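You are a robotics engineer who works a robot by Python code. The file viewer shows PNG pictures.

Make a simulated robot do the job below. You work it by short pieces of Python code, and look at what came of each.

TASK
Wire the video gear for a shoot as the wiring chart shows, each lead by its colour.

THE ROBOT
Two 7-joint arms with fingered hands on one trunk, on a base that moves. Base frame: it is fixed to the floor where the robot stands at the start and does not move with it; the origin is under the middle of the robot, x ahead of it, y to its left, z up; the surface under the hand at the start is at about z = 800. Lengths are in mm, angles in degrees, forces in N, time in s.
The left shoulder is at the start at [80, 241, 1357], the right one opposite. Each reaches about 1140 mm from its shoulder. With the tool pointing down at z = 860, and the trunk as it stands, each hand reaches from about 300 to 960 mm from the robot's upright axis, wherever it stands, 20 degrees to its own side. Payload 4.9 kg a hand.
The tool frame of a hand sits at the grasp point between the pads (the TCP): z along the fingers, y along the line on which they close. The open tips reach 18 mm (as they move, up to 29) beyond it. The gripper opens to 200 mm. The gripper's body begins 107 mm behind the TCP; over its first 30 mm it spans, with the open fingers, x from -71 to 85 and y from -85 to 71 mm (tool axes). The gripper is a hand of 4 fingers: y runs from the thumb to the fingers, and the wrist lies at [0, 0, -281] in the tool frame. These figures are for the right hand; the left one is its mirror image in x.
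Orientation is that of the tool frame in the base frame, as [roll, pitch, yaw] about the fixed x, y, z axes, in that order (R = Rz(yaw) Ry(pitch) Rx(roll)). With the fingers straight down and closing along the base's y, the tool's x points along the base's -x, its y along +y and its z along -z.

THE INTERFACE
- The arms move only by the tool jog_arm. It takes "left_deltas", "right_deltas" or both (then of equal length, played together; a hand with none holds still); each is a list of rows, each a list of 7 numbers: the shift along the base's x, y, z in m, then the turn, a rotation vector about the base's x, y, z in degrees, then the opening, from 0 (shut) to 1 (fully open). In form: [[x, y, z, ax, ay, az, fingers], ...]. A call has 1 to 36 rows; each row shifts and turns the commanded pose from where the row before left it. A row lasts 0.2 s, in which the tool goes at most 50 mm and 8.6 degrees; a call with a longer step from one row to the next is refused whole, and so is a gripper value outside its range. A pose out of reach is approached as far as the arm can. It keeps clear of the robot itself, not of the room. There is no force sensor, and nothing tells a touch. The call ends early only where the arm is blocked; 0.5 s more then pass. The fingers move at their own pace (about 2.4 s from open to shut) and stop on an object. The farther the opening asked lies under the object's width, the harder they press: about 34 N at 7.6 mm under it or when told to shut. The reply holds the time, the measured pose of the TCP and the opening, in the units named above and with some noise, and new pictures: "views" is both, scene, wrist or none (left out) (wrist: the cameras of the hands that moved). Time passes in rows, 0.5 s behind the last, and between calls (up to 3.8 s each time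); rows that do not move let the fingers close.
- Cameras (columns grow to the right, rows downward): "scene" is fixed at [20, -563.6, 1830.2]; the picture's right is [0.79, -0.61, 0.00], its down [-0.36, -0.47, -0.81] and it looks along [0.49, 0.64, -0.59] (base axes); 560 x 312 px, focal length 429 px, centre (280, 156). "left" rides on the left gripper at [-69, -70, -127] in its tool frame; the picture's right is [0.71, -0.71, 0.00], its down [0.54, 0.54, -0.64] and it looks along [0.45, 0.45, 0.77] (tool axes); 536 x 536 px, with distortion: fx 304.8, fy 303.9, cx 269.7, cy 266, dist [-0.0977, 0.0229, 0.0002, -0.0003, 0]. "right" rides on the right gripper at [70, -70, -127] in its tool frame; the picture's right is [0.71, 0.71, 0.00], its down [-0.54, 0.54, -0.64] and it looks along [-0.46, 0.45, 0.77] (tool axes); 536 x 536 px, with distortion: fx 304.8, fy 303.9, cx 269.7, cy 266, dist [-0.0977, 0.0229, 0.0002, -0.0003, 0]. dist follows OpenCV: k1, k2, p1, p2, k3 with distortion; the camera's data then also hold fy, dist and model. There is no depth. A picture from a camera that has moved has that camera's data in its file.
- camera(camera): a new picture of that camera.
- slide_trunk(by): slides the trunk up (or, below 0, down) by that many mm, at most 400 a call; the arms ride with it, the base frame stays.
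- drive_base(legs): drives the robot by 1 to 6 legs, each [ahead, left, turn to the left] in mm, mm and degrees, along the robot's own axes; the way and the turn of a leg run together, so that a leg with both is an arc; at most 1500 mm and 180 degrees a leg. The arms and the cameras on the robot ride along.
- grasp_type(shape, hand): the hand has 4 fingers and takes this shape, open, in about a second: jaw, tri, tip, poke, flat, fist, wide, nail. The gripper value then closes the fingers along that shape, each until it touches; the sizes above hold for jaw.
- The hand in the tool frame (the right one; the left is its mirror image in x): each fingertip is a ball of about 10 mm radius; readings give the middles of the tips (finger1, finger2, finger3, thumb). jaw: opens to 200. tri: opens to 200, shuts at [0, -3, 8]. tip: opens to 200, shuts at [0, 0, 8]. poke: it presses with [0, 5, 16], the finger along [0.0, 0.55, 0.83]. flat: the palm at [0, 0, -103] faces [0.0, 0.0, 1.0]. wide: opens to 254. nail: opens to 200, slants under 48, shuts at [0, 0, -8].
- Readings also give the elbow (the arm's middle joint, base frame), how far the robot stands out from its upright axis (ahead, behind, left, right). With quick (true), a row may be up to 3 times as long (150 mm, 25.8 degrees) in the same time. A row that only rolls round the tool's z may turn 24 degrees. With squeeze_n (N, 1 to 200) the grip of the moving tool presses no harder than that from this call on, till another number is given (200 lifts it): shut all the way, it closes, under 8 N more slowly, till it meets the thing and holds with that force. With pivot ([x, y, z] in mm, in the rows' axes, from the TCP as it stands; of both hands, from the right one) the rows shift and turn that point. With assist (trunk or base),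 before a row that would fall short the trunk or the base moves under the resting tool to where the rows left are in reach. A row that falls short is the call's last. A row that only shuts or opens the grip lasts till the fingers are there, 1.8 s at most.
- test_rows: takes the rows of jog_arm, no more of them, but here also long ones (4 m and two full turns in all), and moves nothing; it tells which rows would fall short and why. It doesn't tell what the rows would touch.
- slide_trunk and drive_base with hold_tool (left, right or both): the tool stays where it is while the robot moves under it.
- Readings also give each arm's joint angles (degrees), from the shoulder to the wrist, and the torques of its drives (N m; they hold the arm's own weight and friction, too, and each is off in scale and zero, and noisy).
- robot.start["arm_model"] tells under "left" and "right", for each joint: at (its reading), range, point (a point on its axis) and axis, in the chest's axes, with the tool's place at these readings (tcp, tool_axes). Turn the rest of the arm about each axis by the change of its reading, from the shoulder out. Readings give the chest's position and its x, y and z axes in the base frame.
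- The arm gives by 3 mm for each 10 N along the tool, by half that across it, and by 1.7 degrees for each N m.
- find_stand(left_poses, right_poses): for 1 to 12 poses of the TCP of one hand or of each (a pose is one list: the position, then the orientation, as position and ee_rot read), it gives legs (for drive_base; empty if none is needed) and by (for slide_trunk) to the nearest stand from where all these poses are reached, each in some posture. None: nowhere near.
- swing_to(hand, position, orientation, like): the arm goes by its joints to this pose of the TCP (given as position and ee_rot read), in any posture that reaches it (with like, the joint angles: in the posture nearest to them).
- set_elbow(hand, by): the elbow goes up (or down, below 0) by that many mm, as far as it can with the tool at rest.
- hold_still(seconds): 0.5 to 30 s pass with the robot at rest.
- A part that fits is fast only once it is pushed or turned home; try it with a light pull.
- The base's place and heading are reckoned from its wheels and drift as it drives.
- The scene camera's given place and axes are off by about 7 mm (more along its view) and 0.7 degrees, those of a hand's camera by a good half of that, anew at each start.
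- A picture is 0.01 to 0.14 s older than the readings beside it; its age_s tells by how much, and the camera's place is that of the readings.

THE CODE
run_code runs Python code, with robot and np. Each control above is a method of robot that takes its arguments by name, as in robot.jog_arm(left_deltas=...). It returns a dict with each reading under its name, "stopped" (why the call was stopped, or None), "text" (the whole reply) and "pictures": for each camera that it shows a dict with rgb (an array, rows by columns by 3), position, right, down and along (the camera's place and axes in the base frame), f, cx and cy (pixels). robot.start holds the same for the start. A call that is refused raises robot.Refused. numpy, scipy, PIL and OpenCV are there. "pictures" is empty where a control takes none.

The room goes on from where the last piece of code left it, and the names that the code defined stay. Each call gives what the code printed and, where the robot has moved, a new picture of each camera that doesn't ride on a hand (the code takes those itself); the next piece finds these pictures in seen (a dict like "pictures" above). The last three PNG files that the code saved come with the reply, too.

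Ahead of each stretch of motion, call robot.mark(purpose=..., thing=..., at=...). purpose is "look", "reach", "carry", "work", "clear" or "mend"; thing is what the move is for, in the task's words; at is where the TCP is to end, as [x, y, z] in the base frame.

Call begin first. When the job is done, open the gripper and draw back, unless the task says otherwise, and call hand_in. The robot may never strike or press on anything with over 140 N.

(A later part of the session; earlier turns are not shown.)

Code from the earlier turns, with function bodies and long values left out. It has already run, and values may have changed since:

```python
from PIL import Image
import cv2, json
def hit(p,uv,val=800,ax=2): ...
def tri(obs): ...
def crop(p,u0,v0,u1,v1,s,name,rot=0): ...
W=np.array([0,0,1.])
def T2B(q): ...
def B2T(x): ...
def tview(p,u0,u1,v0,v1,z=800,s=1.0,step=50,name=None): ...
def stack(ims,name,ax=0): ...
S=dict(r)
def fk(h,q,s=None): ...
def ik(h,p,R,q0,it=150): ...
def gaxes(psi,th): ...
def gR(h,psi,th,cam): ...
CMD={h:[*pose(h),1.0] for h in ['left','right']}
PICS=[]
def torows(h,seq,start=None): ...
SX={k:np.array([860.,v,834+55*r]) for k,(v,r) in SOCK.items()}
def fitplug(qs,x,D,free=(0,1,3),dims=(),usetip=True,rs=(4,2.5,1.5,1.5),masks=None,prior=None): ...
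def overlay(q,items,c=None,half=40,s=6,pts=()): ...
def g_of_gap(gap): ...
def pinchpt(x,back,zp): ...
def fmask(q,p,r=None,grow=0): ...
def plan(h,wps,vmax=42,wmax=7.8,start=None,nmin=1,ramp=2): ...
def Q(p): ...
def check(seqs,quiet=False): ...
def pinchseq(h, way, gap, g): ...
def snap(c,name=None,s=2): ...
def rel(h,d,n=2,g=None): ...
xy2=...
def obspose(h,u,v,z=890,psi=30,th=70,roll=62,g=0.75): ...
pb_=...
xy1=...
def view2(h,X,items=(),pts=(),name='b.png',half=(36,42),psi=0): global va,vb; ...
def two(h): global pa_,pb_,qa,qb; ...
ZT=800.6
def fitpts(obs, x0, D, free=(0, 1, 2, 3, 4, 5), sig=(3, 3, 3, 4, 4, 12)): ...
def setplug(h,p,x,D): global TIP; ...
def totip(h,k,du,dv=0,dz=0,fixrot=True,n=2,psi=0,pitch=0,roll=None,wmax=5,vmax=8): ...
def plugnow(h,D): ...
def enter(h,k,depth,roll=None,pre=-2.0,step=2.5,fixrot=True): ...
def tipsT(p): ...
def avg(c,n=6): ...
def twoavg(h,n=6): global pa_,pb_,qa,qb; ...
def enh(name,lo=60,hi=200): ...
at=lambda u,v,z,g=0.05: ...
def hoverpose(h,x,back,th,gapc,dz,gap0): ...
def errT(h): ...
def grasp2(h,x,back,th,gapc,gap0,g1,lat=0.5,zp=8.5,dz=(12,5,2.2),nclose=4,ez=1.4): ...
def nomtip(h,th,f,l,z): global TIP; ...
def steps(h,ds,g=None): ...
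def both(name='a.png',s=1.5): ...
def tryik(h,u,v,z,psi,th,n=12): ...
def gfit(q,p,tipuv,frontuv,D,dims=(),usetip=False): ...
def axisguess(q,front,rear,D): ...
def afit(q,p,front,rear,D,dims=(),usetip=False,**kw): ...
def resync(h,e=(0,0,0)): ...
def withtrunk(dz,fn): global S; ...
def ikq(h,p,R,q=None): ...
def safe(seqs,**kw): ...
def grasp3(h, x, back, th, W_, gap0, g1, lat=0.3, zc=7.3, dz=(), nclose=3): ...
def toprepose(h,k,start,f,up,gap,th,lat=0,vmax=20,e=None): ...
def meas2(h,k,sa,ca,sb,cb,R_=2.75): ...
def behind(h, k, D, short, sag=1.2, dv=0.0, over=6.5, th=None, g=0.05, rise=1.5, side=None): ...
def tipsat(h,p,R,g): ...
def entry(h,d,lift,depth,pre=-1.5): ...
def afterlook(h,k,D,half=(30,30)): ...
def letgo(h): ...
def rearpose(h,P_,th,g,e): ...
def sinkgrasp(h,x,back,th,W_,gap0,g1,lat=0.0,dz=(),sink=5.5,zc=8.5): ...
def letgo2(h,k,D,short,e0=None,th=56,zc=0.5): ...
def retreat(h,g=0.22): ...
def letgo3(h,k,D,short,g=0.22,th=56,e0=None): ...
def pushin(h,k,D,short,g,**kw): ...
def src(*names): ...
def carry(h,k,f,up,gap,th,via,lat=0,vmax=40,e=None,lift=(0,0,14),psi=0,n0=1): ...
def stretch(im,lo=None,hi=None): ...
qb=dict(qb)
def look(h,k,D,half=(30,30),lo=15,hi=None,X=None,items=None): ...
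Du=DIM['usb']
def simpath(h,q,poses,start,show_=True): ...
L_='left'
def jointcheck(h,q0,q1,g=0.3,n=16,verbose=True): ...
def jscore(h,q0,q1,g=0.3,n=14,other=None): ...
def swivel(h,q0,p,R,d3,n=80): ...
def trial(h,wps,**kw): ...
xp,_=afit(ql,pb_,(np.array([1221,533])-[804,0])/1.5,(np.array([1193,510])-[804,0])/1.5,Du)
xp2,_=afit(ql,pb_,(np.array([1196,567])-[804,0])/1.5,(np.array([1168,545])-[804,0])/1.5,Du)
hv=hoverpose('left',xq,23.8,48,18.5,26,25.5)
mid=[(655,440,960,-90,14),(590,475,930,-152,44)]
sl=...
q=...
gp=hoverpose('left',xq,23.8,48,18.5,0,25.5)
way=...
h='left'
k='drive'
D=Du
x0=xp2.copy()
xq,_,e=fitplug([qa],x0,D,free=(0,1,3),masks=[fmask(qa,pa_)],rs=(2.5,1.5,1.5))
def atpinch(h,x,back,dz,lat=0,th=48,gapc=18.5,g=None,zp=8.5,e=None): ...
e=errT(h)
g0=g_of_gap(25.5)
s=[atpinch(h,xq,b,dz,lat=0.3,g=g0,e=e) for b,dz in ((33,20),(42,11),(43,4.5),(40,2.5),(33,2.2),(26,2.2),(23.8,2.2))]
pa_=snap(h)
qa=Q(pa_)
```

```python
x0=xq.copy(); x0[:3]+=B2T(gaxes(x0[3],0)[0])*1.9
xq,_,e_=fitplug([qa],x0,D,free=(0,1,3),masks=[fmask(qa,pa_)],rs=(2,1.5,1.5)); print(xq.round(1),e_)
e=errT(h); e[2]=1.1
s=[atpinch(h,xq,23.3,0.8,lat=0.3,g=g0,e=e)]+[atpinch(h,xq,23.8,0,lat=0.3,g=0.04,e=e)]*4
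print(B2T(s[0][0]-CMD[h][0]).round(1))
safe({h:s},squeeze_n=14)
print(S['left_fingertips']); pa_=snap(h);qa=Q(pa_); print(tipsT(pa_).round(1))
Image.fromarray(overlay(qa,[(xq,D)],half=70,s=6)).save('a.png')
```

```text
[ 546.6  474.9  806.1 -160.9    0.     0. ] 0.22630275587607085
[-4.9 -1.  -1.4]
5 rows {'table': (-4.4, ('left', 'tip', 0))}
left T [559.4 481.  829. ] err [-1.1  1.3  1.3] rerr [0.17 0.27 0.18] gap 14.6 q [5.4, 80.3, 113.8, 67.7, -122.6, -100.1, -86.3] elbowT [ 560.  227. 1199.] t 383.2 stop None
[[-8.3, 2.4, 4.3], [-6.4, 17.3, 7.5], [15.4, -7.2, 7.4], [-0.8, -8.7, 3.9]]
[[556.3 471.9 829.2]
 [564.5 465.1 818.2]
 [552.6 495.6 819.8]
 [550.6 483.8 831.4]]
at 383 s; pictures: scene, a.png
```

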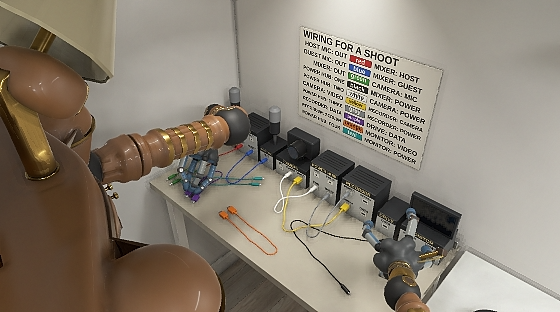

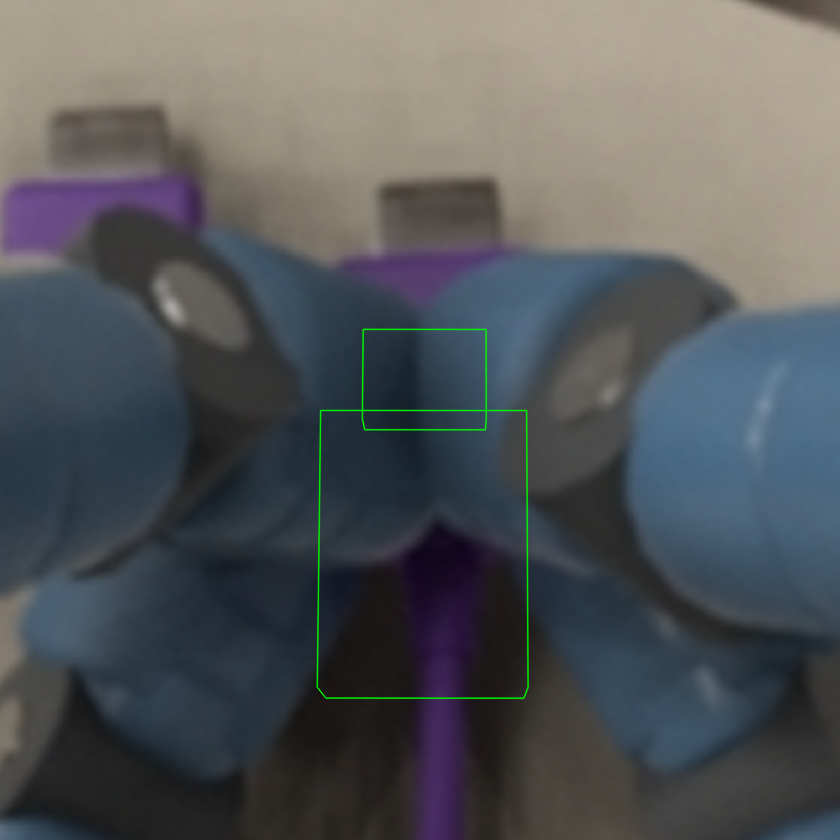

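```python
last=None;out=[]
for i,p in enumerate(PICS[:200]):
    if 'dist' not in p: continue
    t=np.array(p['tips']); rr=np.hypot(t[:,0],t[:,1]); th_=np.degrees(np.arccos(-p['R'][2,2]))
    if rr.max()<24 and 44<th_<52:
        print(i,B2T(p['tcp']).round(),round(th_),t.round(1).tolist())
```

```text
30 [ 784. -134.  826.] 50 [[-9.7, 0.0, 2.7], [-2.1, 14.4, 5.3], [15.5, -3.0, 4.2], [-0.4, -12.3, 3.7]]
32 [ 784. -134.  826.] 50 [[-9.7, 0.0, 2.7], [-2.1, 14.4, 5.3], [15.5, -3.0, 4.2], [-0.4, -12.3, 3.7]]
34 [ 770. -133.  878.] 50 [[-18.5, 0.3, 8.2], [1.2, 18.8, 8.9], [18.8, 0.2, 8.5], [-0.6, -18.3, 7.7]]
38 [ 785. -137.  828.] 52 [[-11.8, 1.4, 11.1], [-3.3, 15.1, 10.7], [14.6, -2.3, 11.8], [0.3, -11.6, 9.7]]
40 [ 779. -138.  857.] 52 [[-11.8, 1.4, 11.1], [0.6, 11.2, 10.3], [13.0, -0.4, 12.1], [0.2, -9.0, 10.1]]
44 [ 792. -146.  826.] 50 [[-18.0, 1.0, 8.4], [-1.7, 17.7, 9.0], [20.3, -1.6, 8.5], [-0.1, -16.8, 7.9]]
46 [ 791. -146.  828.] 50 [[-8.8, 3.6, 13.1], [-3.5, 19.5, 8.3], [13.6, 0.1, 12.0], [-0.9, -6.4, 12.1]]
48 [ 792. -146.  828.] 50 [[-16.9, -0.3, 7.7], [-1.5, 16.4, 7.3], [16.8, -1.3, 8.5], [-0.5, -15.6, 8.3]]
50 [ 790. -147.  838.] 50 [[-16.9, -0.3, 7.7], [1.9, 20.0, 8.7], [17.6, 1.1, 9.2], [-0.5, -15.6, 8.3]]
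52 [ 786. -146.  855.] 50 [[-16.9, -0.3, 7.7], [-0.4, 17.3, 7.8], [17.2, 0.2, 7.6], [-0.5, -15.6, 8.3]]
54 [ 786. -146.  855.] 50 [[-16.9, -0.3, 7.7], [-0.4, 17.3, 7.8], [17.2, 0.2, 7.6], [-0.5, -15.6, 8.3]]
56 [ 786. -147.  828.] 50 [[-16.9, -0.3, 7.7], [-1.7, 15.0, 7.8], [15.4, -1.6, 7.8], [-0.5, -15.6, 8.3]]
58 [ 787. -147.  826.] 50 [[-10.1, 0.2, 3.8], [-4.0, 13.0, 6.3], [11.6, -4.0, 5.9], [0.2, -11.3, 4.9]]
60 [ 777. -147.  865.] 50 [[-10.6, 0.4, 4.8], [-4.0, 13.0, 6.3], [12.3, -2.6, 7.6], [-0.1, -10.4, 5.9]]
62 [ 777. -147.  865.] 50 [[-10.6, 0.4, 4.8], [-4.0, 13.0, 6.3], [12.3, -2.6, 7.6], [-0.1, -10.4, 5.9]]
64 [ 853.  491. 1249.] 50 [[-13.8, -0.8, 8.4], [0.0, 15.9, 7.8], [14.6, -1.1, 8.9], [0.5, -14.5, 9.0]]
66 [784. 588. 861.] 50 [[-15.0, 0.3, 7.7], [-0.3, 15.2, 8.3], [15.7, 0.6, 8.4], [0.5, -14.5, 9.0]]
69 [784. 589. 862.] 50 [[-15.0, 0.3, 7.7], [-0.2, 14.5, 8.1], [14.9, 0.4, 7.9], [0.5, -14.5, 9.0]]
79 [799. 603. 852.] 51 [[-6.8, 1.4, 1.2], [-6.4, 13.3, 4.8], [12.2, -3.9, 5.0], [0.6, -10.4, 3.5]]
81 [813. 603. 852.] 51 [[-10.3, -0.9, 3.6], [-4.6, 16.3, 5.7], [14.0, -3.9, 7.0], [0.9, -11.7, 5.7]]
83 [825. 603. 854.] 51 [[-6.7, 1.1, 2.4], [-5.3, 14.3, 6.0], [11.2, -2.4, 5.7], [-0.4, -11.5, 5.4]]
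87 [815. 603. 853.] 51 [[-9.3, 0.9, 4.6], [-1.3, 14.0, 7.5], [12.1, -1.7, 5.0], [-0.1, -10.8, 5.1]]
89 [819. 603. 856.] 51 [[-13.8, 0.3, 8.0], [-0.4, 15.5, 9.6], [14.7, 0.4, 7.5], [0.3, -14.1, 7.4]]
95 [781. 514. 824.] 52 [[-7.5, 1.2, 1.9], [-4.6, 13.8, 4.8], [12.8, -3.7, 5.0], [-0.2, -10.4, 3.4]]
96 [794. 524. 851.] 52 [[-10.3, -0.5, 4.8], [-3.3, 15.9, 7.1], [15.2, -2.8, 6.5], [0.2, -13.0, 6.0]]
98 [798. 524. 854.] 52 [[-6.6, 0.8, 1.3], [-5.3, 13.8, 5.9], [11.4, -3.6, 4.3], [0.4, -10.3, 3.5]]
100 [815. 522. 853.] 52 [[-6.6, 0.8, 1.3], [-5.3, 13.8, 5.9], [11.6, -3.4, 4.5], [0.4, -10.3, 3.5]]
102 [819. 525. 853.] 51 [[-7.5, 1.5, 3.6], [-1.1, 15.1, 7.1], [12.5, -1.4, 6.3], [0.0, -9.7, 5.0]]
109 [790.  78. 831.] 52 [[7.6, 0.9, 1.4], [7.5, 14.9, 7.8], [-13.3, -6.0, 6.2], [0.0, -9.4, 2.7]]
111 [819.   3. 859.] 52 [[8.2, 0.8, 1.9], [8.4, 16.8, 7.6], [-13.7, -5.7, 6.1], [-0.2, -9.6, 3.0]]
113 [821.  13. 857.] 50 [[7.8, 0.4, 3.1], [8.4, 15.4, 8.1], [-13.7, -5.7, 6.1], [0.3, -10.8, 4.1]]
115 [834.  12. 857.] 50 [[7.5, 0.7, 2.7], [8.1, 15.6, 7.8], [-14.5, -4.9, 5.7], [0.8, -9.4, 4.0]]
124 [816.  46. 830.] 48 [[9.1, 0.7, 0.8], [6.6, 18.1, 5.5], [-16.9, -7.4, 4.6], [-1.0, -12.8, 2.7]]
126 [818.   1. 853.] 48 [[9.1, 0.7, 0.8], [6.6, 18.1, 5.5], [-16.9, -7.4, 4.6], [-1.0, -12.8, 2.7]]
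128 [818.   1. 853.] 48 [[9.1, 0.7, 0.8], [6.6, 18.1, 5.5], [-16.9, -7.4, 4.6], [-1.0, -12.8, 2.7]]
129 [818.   1. 853.] 48 [[9.1, 0.7, 0.8], [6.6, 18.1, 5.5], [-16.9, -7.4, 4.6], [-1.0, -12.8, 2.7]]
130 [818.   1. 853.] 48 [[9.1, 0.7, 0.8], [6.6, 18.1, 5.5], [-16.9, -7.4, 4.6], [-1.0, -12.8, 2.7]]
131 [818.   1. 853.] 48 [[9.1, 0.7, 0.8], [6.6, 18.1, 5.5], [-16.9, -7.4, 4.6], [-1.0, -12.8, 2.7]]
132 [818.   1. 853.] 48 [[9.1, 0.7, 0.8], [6.6, 18.1, 5.5], [-16.9, -7.4, 4.6], [-1.0, -12.8, 2.7]]
133 [818.   1. 853.] 48 [[9.1, 0.7, 0.8], [6.6, 18.1, 5.5], [-16.9, -7.4, 4.6], [-1.0, -12.8, 2.7]]
134 [818.   1. 853.] 48 [[9.1, 0.7, 0.8], [6.6, 18.1, 5.5], [-16.9, -7.4, 4.6], [-1.0, -12.8, 2.7]]
135 [818.   1. 853.] 48 [[9.1, 0.7, 0.8], [6.6, 18.1, 5.5], [-16.9, -7.4, 4.6], [-1.0, -12.8, 2.7]]
144 [826.   2. 852.] 52 [[9.2, 1.2, 0.3], [6.6, 18.1, 5.5], [-16.9, -7.4, 4.6], [0.4, -12.6, 2.2]]
146 [834.   3. 853.] 52 [[9.4, -0.1, 0.7], [5.8, 16.6, 3.0], [-16.3, -6.9, 3.7], [0.3, -11.7, 2.5]]
148 [836.   0. 853.] 51 [[7.5, 1.2, -1.8], [5.5, 15.6, 4.1], [-14.7, -8.0, 2.9], [-0.4, -10.5, 0.7]]
150 [837.   1. 854.] 52 [[14.3, -0.1, 2.4], [4.2, 17.7, 5.0], [-17.6, -6.0, 5.4], [0.9, -13.9, 3.9]]
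152 [817.   1. 861.] 52 [[21.6, -0.4, 7.1], [0.3, 22.0, 6.7], [-22.4, 0.0, 7.7], [-0.2, -21.8, 8.2]]
154 [820.   2. 851.] 51 [[15.0, -0.2, 8.0], [-2.0, 16.4, 8.9], [-16.7, 0.4, 9.3], [0.0, -15.8, 7.7]]
156 [820.   2. 857.] 51 [[15.0, -0.2, 8.0], [1.2, 16.6, 7.5], [-15.2, -0.1, 7.4], [0.0, -15.8, 7.7]]
162 [787. 113. 829.] 48 [[8.5, 1.8, 3.8], [6.2, 19.1, 7.2], [-17.9, -6.9, 6.2], [-0.3, -11.2, 4.1]]
188 [648. 395. 829.] 46 [[9.2, 0.3, 3.2], [3.5, 13.5, 4.4], [-12.9, -4.3, 4.6], [-0.6, -11.4, 3.7]]
190 [813. 259. 856.] 48 [[9.2, 0.3, 3.2], [3.5, 13.0, 6.1], [-11.8, -2.7, 4.8], [-0.6, -11.4, 3.7]]
192 [808. 259. 820.] 48 [[9.1, -1.0, 3.3], [3.6, 10.4, 4.5], [-11.4, -3.7, 5.4], [0.5, -11.5, 4.8]]
196 [820. 259. 851.] 47 [[9.1, -0.5, 2.8], [2.9, 13.7, 4.9], [-11.6, -3.7, 4.6], [0.6, -11.1, 4.5]]
198 [820. 259. 851.] 47 [[9.1, -0.5, 2.8], [2.9, 13.7, 4.9], [-11.6, -3.7, 4.6], [0.6, -11.1, 4.5]]
at 383 s; pictures: none, as the robot has not moved
```

```python
def W_(u,v,z,psi,th,g=None,hh=None): return (T2B([u,v,z]),gR(hh or h,psi,th,'top'),g)
wayA=[W_(562,474,852,-161,47),W_(590,420,885,-135,42),W_(635,385,915,-90,40),W_(700,415,965,-45,48)]
wayB=[W_(750,450,1030,-20,56),W_(770,465,1110,-15,66),W_(765,455,1205,-15,74)]
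sA=plan(h,wayA,vmax=36,wmax=8.3)
q=np.array(S['left_joint angles']); o=simpath(h,q,wayA+wayB,CMD[h])
check({h:plan(h,wayA+wayB,vmax=36,wmax=8.3)}); print(len(sA))
```

```text
[562. 476. 840.] 0.1 [   5.   81.  114.   68. -123. -100.  -86.] [ 561.  223. 1205.] wall 73
[579. 442. 872.] 0.0 [   4.   86.  114.   75. -117. -103.  -77.] [ 567.  214. 1242.] wall 66
[597. 414. 890.] 0.0 [   4.   90.  115.   81. -109. -104.  -65.] [ 569.  212. 1271.] wall 56
[615. 401. 902.] 0.0 [   4.   93.  117.   87. -101. -104.  -54.] [ 569.  216. 1294.] wall 45
[633. 387. 914.] 0.0 [   3.   96.  118.   95.  -93. -102.  -43.] [ 568.  207. 1320.] wall 50
[657. 395. 932.] 0.0 [   5.  100.  120.  100.  -85. -101.  -32.] [ 566.  221. 1345.] wall 40
[683. 407. 952.] 0.0 [  6. 104. 122. 105. -76. -98. -22.] [ 562.  227. 1373.] wall 43
[711. 423. 979.] 0.0 [  5. 108. 124. 111. -66. -93. -13.] [ 554.  224. 1406.] wall 59
[ 745.  446. 1023.] 0.0 [  4. 114. 125. 116. -55. -87.  -5.] [ 541.  215. 1448.] wall 83
[ 767.  463. 1102.] 0.0 [  4. 120. 125. 119. -49. -88.  -2.] [ 520.  219. 1494.] wall 87
[ 766.  457. 1190.] 0.0 [ -1. 123. 117. 122. -46. -96.   3.] [ 508.  188. 1514.] wall 92
end [ -1. 124. 116. 122. -46. -96.   3.]
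check 24 rows ikerr 0.3 {'wall': (39.0, ('left', 'wrist', 11)), 'back': (190.7, ('left', 'wrist', 0)), 'table': (18.1, ('left', 'tip', 0)), 'dev': (76.2, ('left', 'mic1', 'wrist', 0)), 'arms': (420.0, ('elbow', 'pip', 0))} {'left': [-2.0, 123.0, 115.0, 122.0, -45.0, -97.0, 4.0]}
16
at 383 s; pictures: none, as the robot has not moved
```

```python
sAll=rel(h,(0,0,7),n=1); sAll+=plan(h,wayA+wayB,vmax=36,wmax=8.3,start=sAll[-1])
robot.mark(purpose='carry',thing='purple lead to the drive DATA socket',at=T2B([818,-145,854]).tolist())
nA=18
safe({h:sAll[:nA]})
print(S['left_fingertips']); two(h); both()
```

```text
18 rows {}
left T [ 726.5  435.6 1001.6] err [-0.5  1.7  1.4] rerr [-0.15  0.49 -0.08] gap 14.6 q [3.6, 109.2, 121.5, 113.9, -60.6, -93.8, -7.5] elbowT [ 551.  211. 1413.] t 387.6 stop None
[[-8.3, 2.4, 4.3], [-6.4, 17.3, 7.5], [16.6, -7.7, 5.9], [-0.8, -8.7, 3.9]]
at 388 s; pictures: scene, a.png
```

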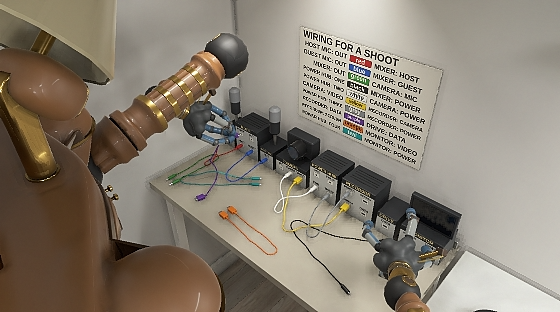

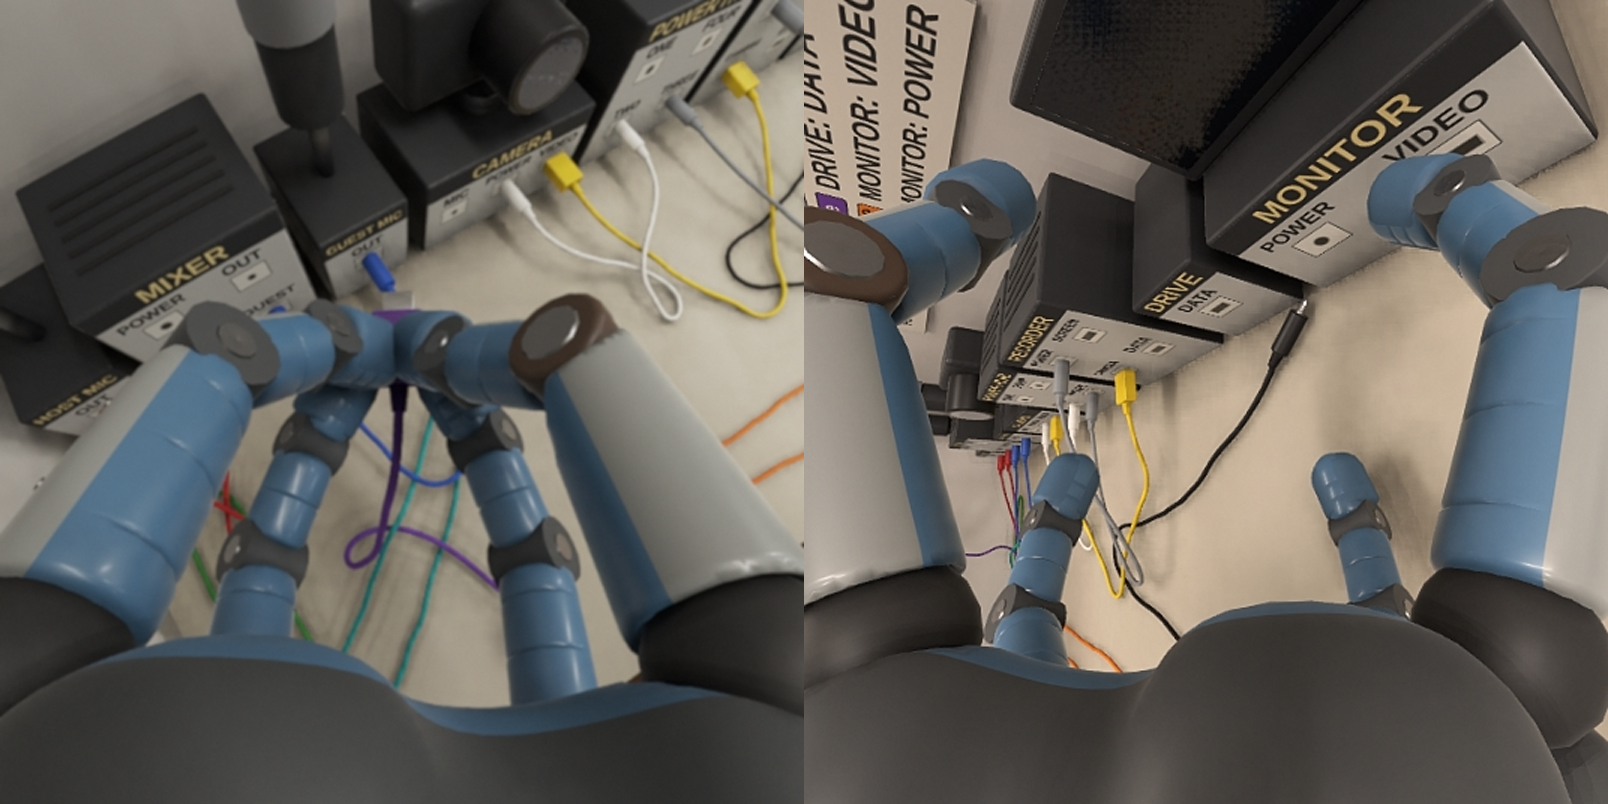

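```python
safe({h:sAll[nA:]})
print(S['left_fingertips']); two(h); both(); ps_=snap('scene'); crop(ps_,140,40,340,260,4,'b.png')
```

```text
7 rows {}
left T [ 766.1  455.1 1208.8] err [1.1 0.1 3.8] rerr [0.28 0.12 0.13] gap 14.6 q [-5.8, 115.8, 107.3, 122.9, -40.4, -103.0, 10.8] elbowT [ 523.  152. 1470.] t 391.8 stop None
[[-8.3, 2.4, 4.3], [-6.4, 17.3, 7.5], [16.6, -7.7, 5.9], [-0.8, -8.7, 3.9]]
at 393 s; pictures: scene, a.png, b.png
```

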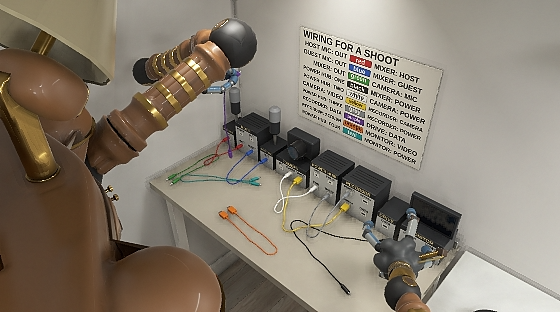

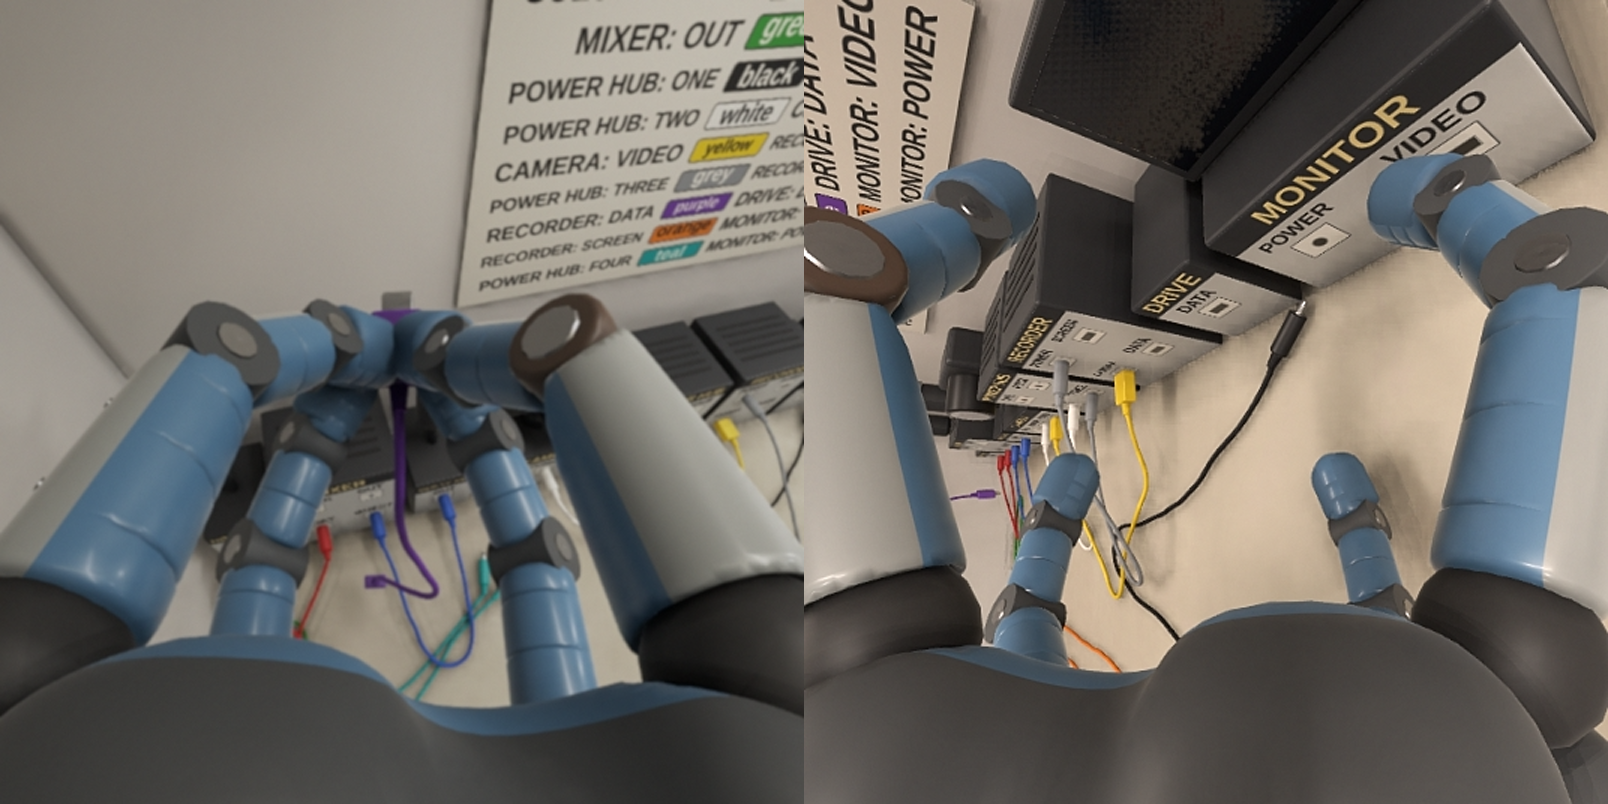

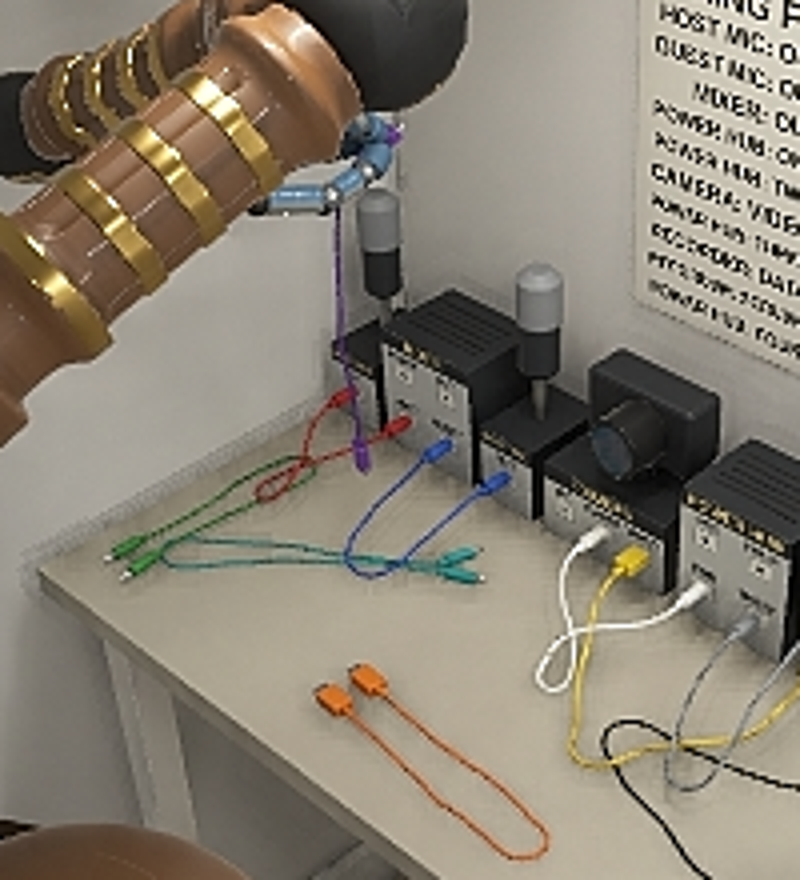

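```python
qs_=Q(ps_)
X,e=tri([(qa,(371/1.5,581/1.5)),(qb,((1000-804)/1.5,493/1.5))]); print(B2T(X).round(),e,(B2T(X)-B2T(pa_['tcp'])).round())
stack([cv2.resize(pa_['rgb'][365:415,225:305],None,fx=8,fy=8,interpolation=cv2.INTER_CUBIC),cv2.resize(pb_['rgb'][305:355,85:165],None,fx=8,fy=8,interpolation=cv2.INTER_CUBIC)],'a.png',1)
tview(qs_,490,870,-360,100,z=ZT+3,s=2.4,step=20,name='b.png');
```

```text
[776. 485. 859.] [array([0.6, 3. ]), array([-0.3, -1.7])] [  10.   30. -350.]
at 393 s; pictures: a.png, b.png
```

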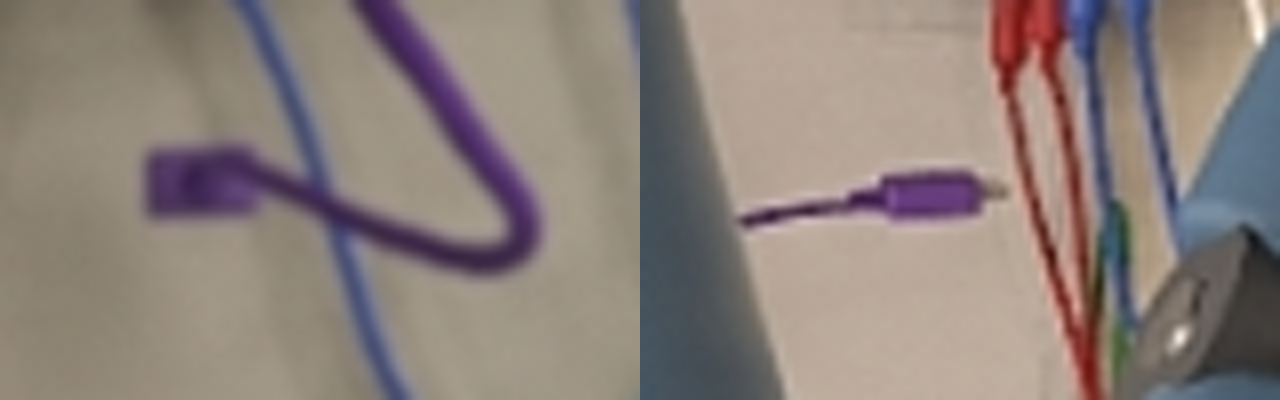

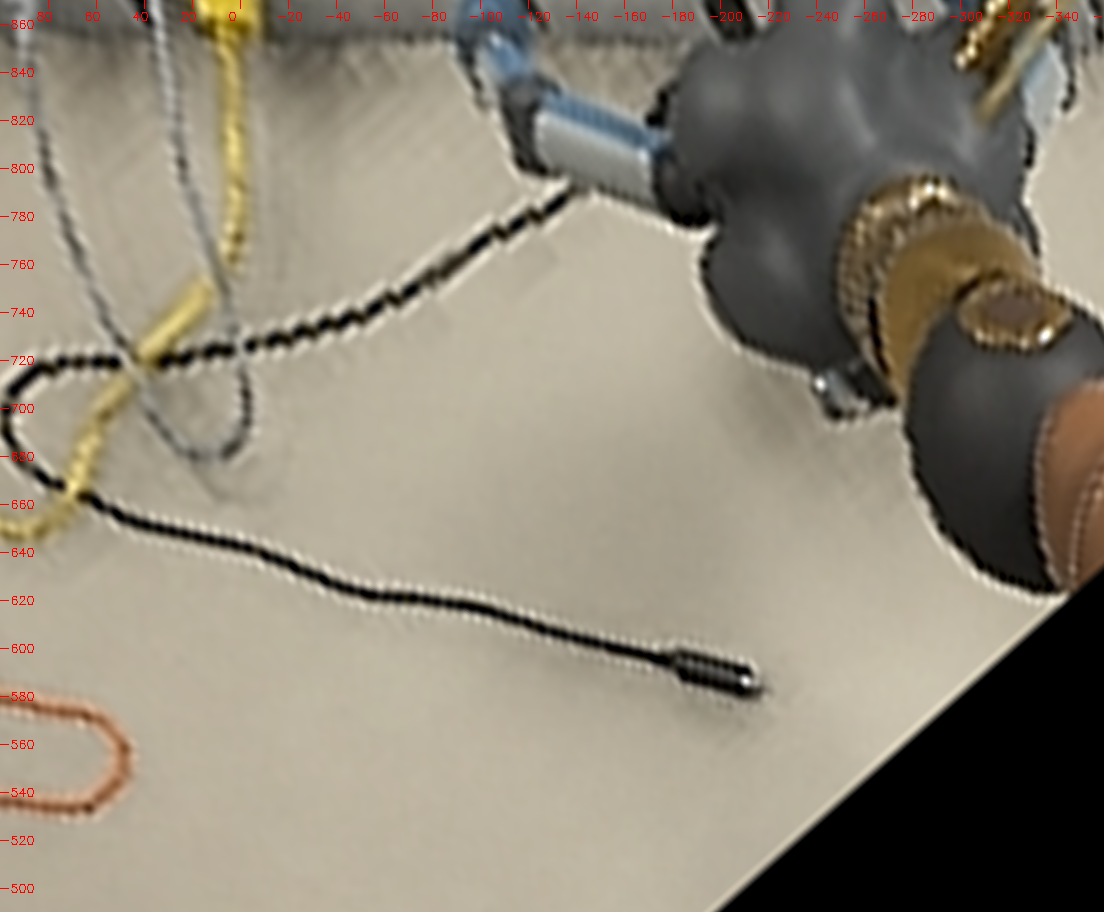

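```python
way1=[W_(700,330,1205,-35,72),W_(675,60,1200,-80,66),W_(672,-62,1185,-90,64)]
way2=[W_(672,-88,1150,-90,64),W_(672,-160,1108,-90,62),W_(680,-200,1045,-85,58)]
way3=[W_(715,-205,975,-55,52),W_(765,-170,900,-18,48),W_(800,-146,862,0,48)]
q=np.array(S['left_joint angles']); o=simpath(h,q,way1+way2+way3,CMD[h])
ob=obspose('right',778,-310,905); sr=plan('right',[(T2B([768,-270,915]),None,None),ob],vmax=14)
s1=plan(h,way1,vmax=42,ramp=6); s2=plan(h,way2+way3,vmax=28,ramp=2,start=s1[-1])
print(len(s1),len(s2)); check({'left':s1+s2,'right':sr})
print(robot.test_rows(left_deltas=torows(h,(s1+s2)[:36]))['text'][:300])
```

```text
[ 758.  442. 1205.] 0.0 [  -6.  115.  108.  123.  -41. -105.   10.] [ 524.  149. 1466.] wall 97
[ 717.  362. 1205.] 0.0 [  -9.  119.  108.  128.  -53. -112.    0.] [ 509.  134. 1492.] wall 123
[ 695.  277. 1204.] 0.0 [ -14.  122.  109.  128.  -63. -114.   -7.] [ 490.  106. 1511.] wall 158
[ 687.  187. 1202.] 0.0 [ -20.  123.  110.  125.  -70. -115.  -11.] [ 470.   65. 1518.] wall 207
[ 679.   98. 1201.] 0.0 [ -28.  123.  111.  120.  -75. -115.  -12.] [ 448.   21. 1516.] wall 272
[ 674.    9. 1194.] 0.0 [ -35.  122.  112.  115.  -76. -113.  -10.] [ 421.  -21. 1512.] wall 355
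[ 672.  -73. 1171.] 0.0 [ -41.  121.  115.  111.  -73. -109.   -7.] [ 399.  -57. 1498.] wall 438
[ 672. -143. 1118.] 0.0 [ -45.  117.  120.  109.  -67. -102.   -5.] [ 383.  -91. 1471.] wall 475
[ 680. -195. 1051.] 0.0 [-50. 113. 124. 108. -59. -92.  -2.] [ 363. -122. 1439.] wall 485
[ 699. -203. 1006.] 0.0 [-55. 112. 126. 112. -47. -77.   5.] [ 334. -145. 1430.] wall 491
[ 721. -201.  966.] 0.0 [-59. 110. 129. 113. -35. -61.  11.] [ 304. -165. 1418.] wall 497
[ 745. -184.  930.] 0.0 [-62. 108. 132. 110. -23. -45.  18.] [ 287. -178. 1399.] wall 501
[ 771. -166.  894.] 0.0 [-62. 105. 134. 104. -14. -27.  25.] [ 282. -187. 1371.] wall 504
[ 800. -146.  862.] 0.0 [-62. 100. 134.  95.  -5. -12.  31.] [ 290. -190. 1331.] wall 505
end [-62. 100. 134.  95.  -5. -12.  31.]
18 20
check 38 rows ikerr 0.2 {'wall': (94.8, ('left', 'wrist', 0)), 'back': (164.0, ('right', 'tip', 37)), 'table': (15.3, ('right', 'tip', 37)), 'dev': (29.6, ('right', 'mon', 'tip', 0)), 'arms': (12.9, ('tip', 'tip', 32))} {'left': [-62.0, 100.0, 134.0, 95.0, -5.0, -12.0, 30.0], 'right': [61.0, 74.0, -113.0, 100.0, -5.0, -6.0, -87.0]}
every row is in reach
left fingertips at the last pose, as now bent (base frame): [[800.0, -18.0, 888.0], [794.0, -9.0, 877.0], [794.0, -43.0, 879.0], [801.0, -32.0, 889.0]]
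at 395 s; pictures: scene
```

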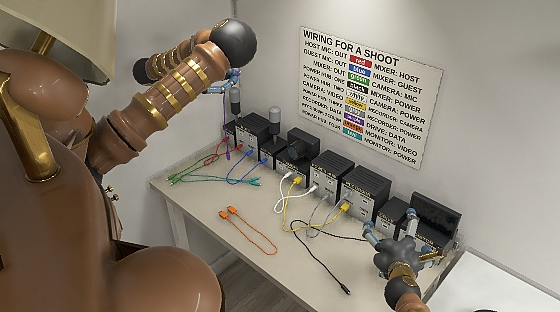

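```python
safe({'left':s1,'right':sr})
print(S['left_fingertips']); two(h); both()
```

```text
18 rows {}
left T [ 671.7  -61.8 1186. ] err [-0.3  0.2  1. ] rerr [0.04 0.27 0.21] gap 14.6 q [-41.1, 121.3, 112.6, 112.5, -74.3, -111.2, -7.0] elbowT [ 398.  -54. 1504.] t 402.0 stop None
right T [ 778.3 -310.3  906. ] err [ 0.3 -0.3  1. ] rerr [0.15 0.03 0.06] gap 147.8 q [61.5, 74.1, -112.7, 101.5, -5.0, -6.9, -87.1] elbowT [ 209. -642. 1149.] t 402.0 stop None
[[-8.3, 2.4, 4.3], [-6.4, 17.3, 7.5], [16.6, -7.7, 5.9], [-0.8, -8.7, 3.9]]
at 402 s; pictures: scene, a.png
```

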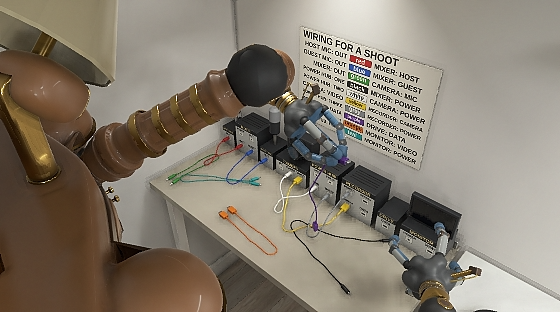

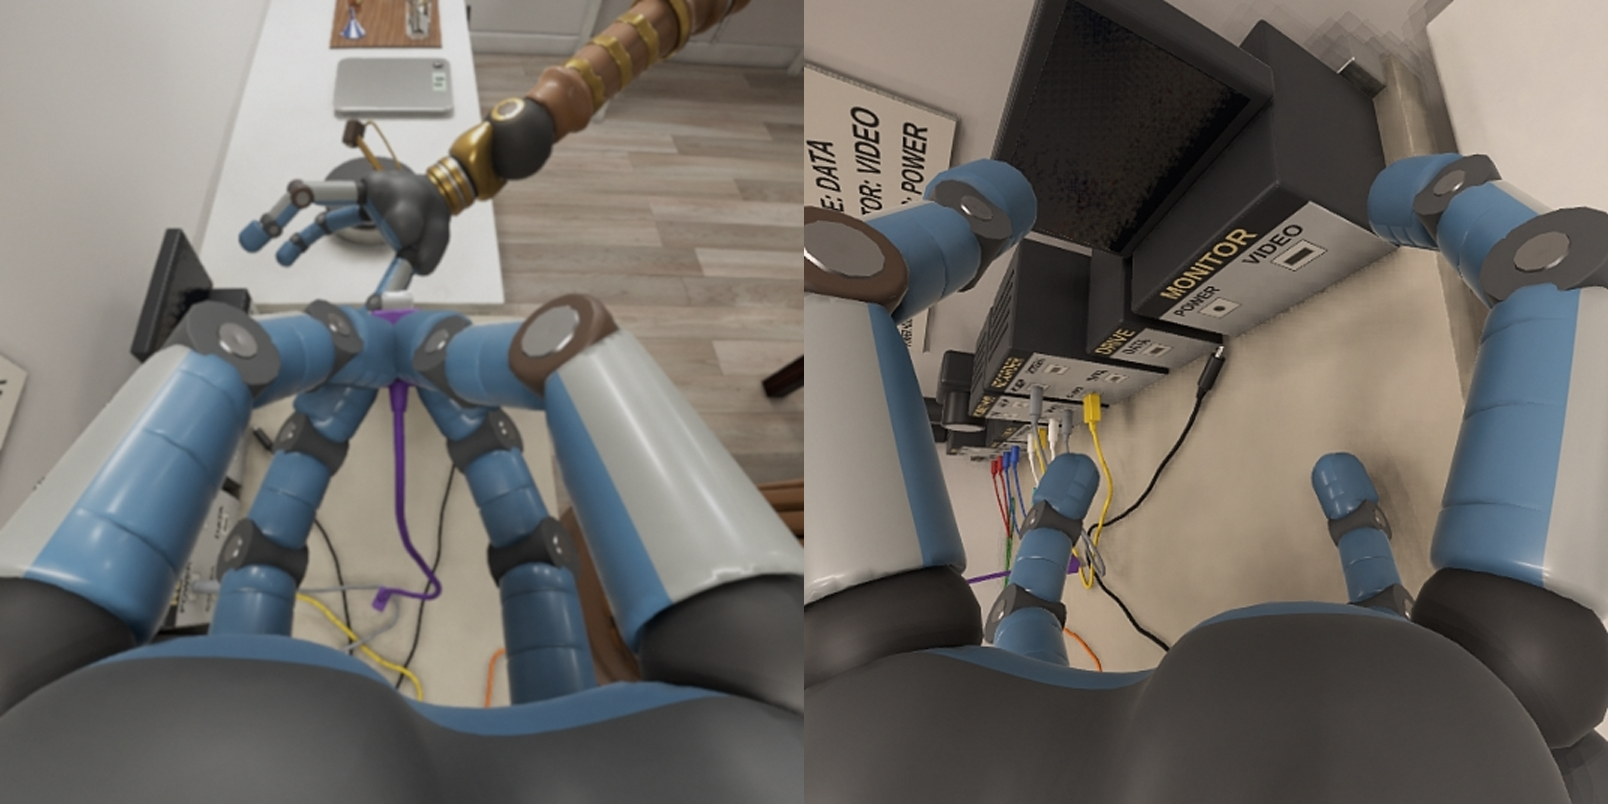

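```python
ims=[]
for i in range(8):
    p=snap('left'); ims.append(cv2.resize(p['rgb'][365:425,225:305],None,fx=5,fy=5,interpolation=cv2.INTER_CUBIC))
stack([np.concatenate(ims[:4],1),np.concatenate(ims[4:],1)],'a.png',0)
```

```text
at 405 s; pictures: a.png
```

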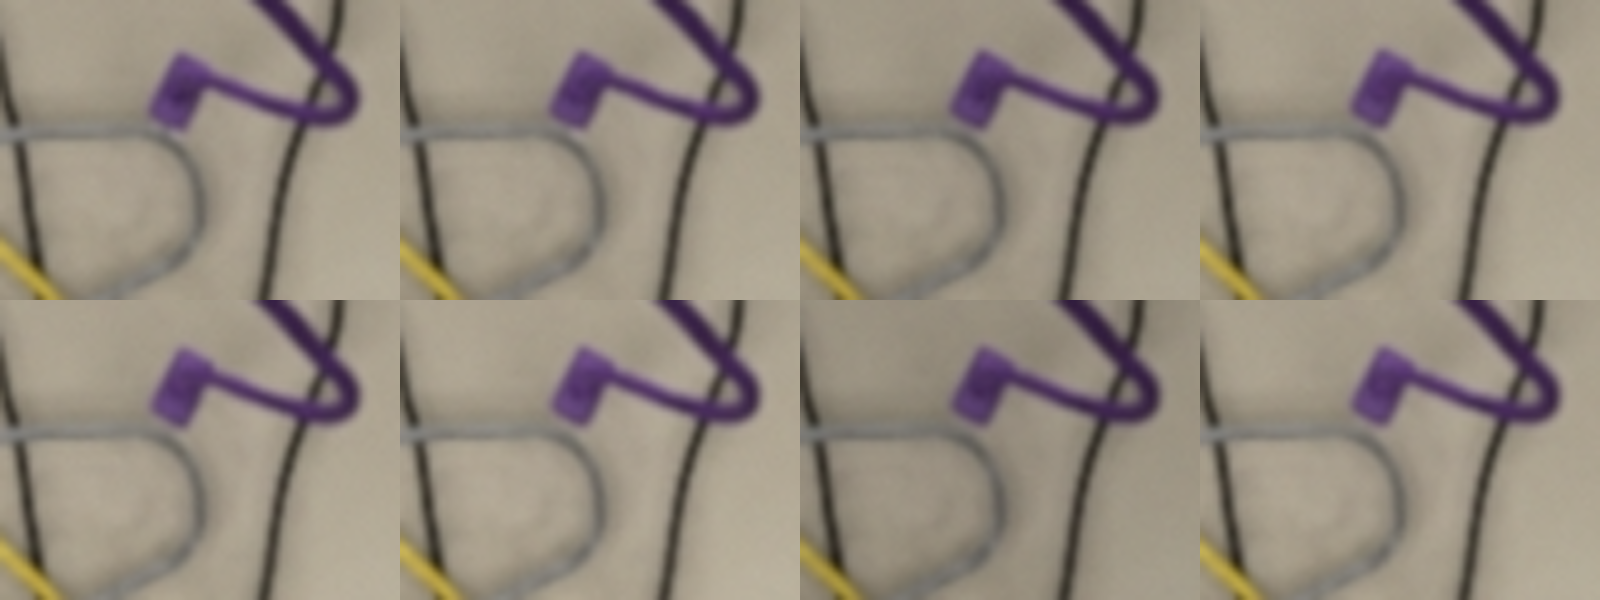

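```python
Xh=B2T(hit(qa,(254,400),B2T(pa_['tcp'])[2]-328)); o=Xh-B2T(pa_['tcp']); print(Xh.round(),o.round())
T0=np.array([662,-38.]); dr=np.array([np.cos(np.radians(-60)),np.sin(np.radians(-60))])
P1=T0-o[:2]; P2=P1+58*dr; print(P1,P2)
way2=[W_(*(P1-6*dr),1162,-90,64),W_(*(P1+12*dr),1148,-90,64),W_(*P2,1112,-90,63),W_(P2[0]+3,P2[1]-70,1070,-88,60),W_(P2[0]+12,P2[1]-82,1025,-72,56)]
way3=[W_(720,-185,972,-45,52),W_(765,-156,903,-14,48),W_(796,-146,864,0,48)]
s2=plan(h,way2,vmax=20,ramp=2); s3=plan(h,way3,vmax=30,start=s2[-1],ramp=2)
s2=plan(h,way2+way3,vmax=24,ramp=2)
print(len(s2)); check({h:s2})
```

```text
[689.  10. 858.] [  18.   72. -328.]
[ 644.20563468 -110.02552206] [ 673.20563468 -160.25499548]
22
check 22 rows ikerr 0.2 {'wall': (436.4, ('left', 'wrist', 0)), 'back': (176.4, ('left', 'tip', 21)), 'table': (40.7, ('left', 'tip', 21)), 'dev': (37.4, ('left', 'drive', 'tip', 21)), 'arms': (27.3, ('pip', 'tip', 19))} {'left': [-62.0, 100.0, 134.0, 96.0, -5.0, -12.0, 31.0]}
at 405 s; pictures: none, as the robot has not moved
```

```python
way3=[W_(720,-185,972,-45,52),W_(762,-156,903,-14,48),W_(792,-146,863,0,48),W_(809,-145.8,854,0,48)]
s2=plan(h,way2+way3,vmax=24,ramp=2)
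safe({h:s2})
look(h,k,D,half=(30,32),X=T2B(SX[k]+[-16,0,0]),items=[]); both()
```

```text
23 rows {}
left T [ 808.4 -145.1  856.1] err [-0.6  0.7  2.1] rerr [ 0.15  0.05 -0.14] gap 14.6 q [-63.0, 97.3, 130.7, 94.4, -15.2, -12.7, 43.3] elbowT [ 282. -193. 1312.] t 412.3 stop None
[[-9.0, 1.9, 2.5], [-6.4, 17.3, 7.5], [16.6, -7.7, 5.9], [-0.8, -8.7, 3.9]]
[[813.6, -137.4, 858.2], [808.8, -128.3, 845.4], [808.5, -162.3, 847.4], [815.8, -150.7, 858.5]]
at 413 s; pictures: scene, b.png, a.png
```

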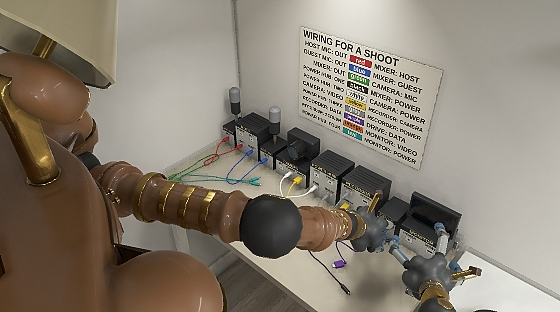

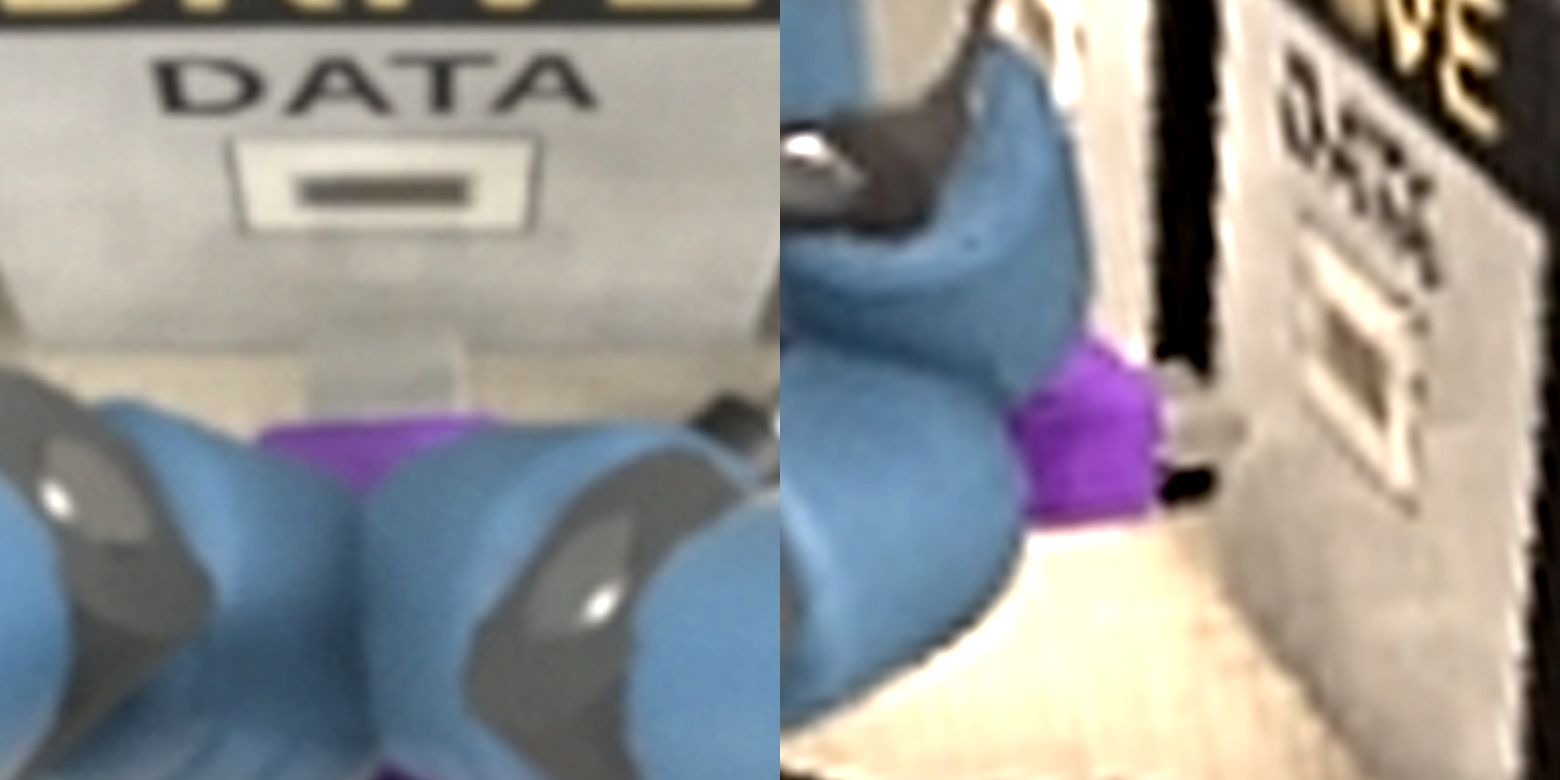

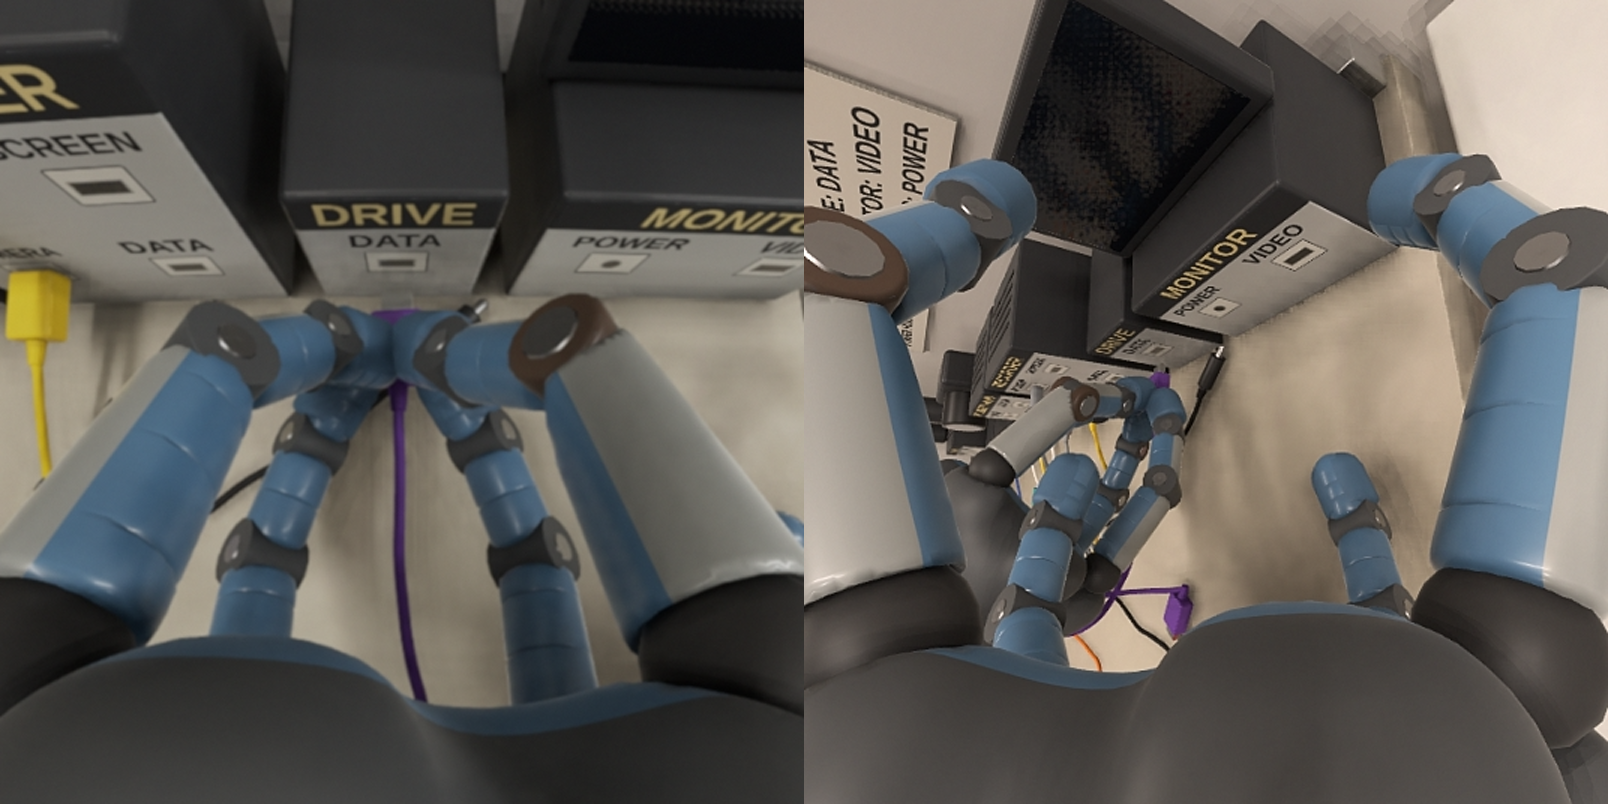

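```python
x0=np.r_[B2T(pa_['tcp'])+[24.5,0,-14.5],2,0,0]
view2(h,T2B(SX[k]+[-13,0,0]),half=(21,24))
stack([stretch(va.img(gain=False),70,190),stretch(vb.img(gain=False),20,200)],'b.png',1)
```

```text
at 413 s; pictures: b.png
```

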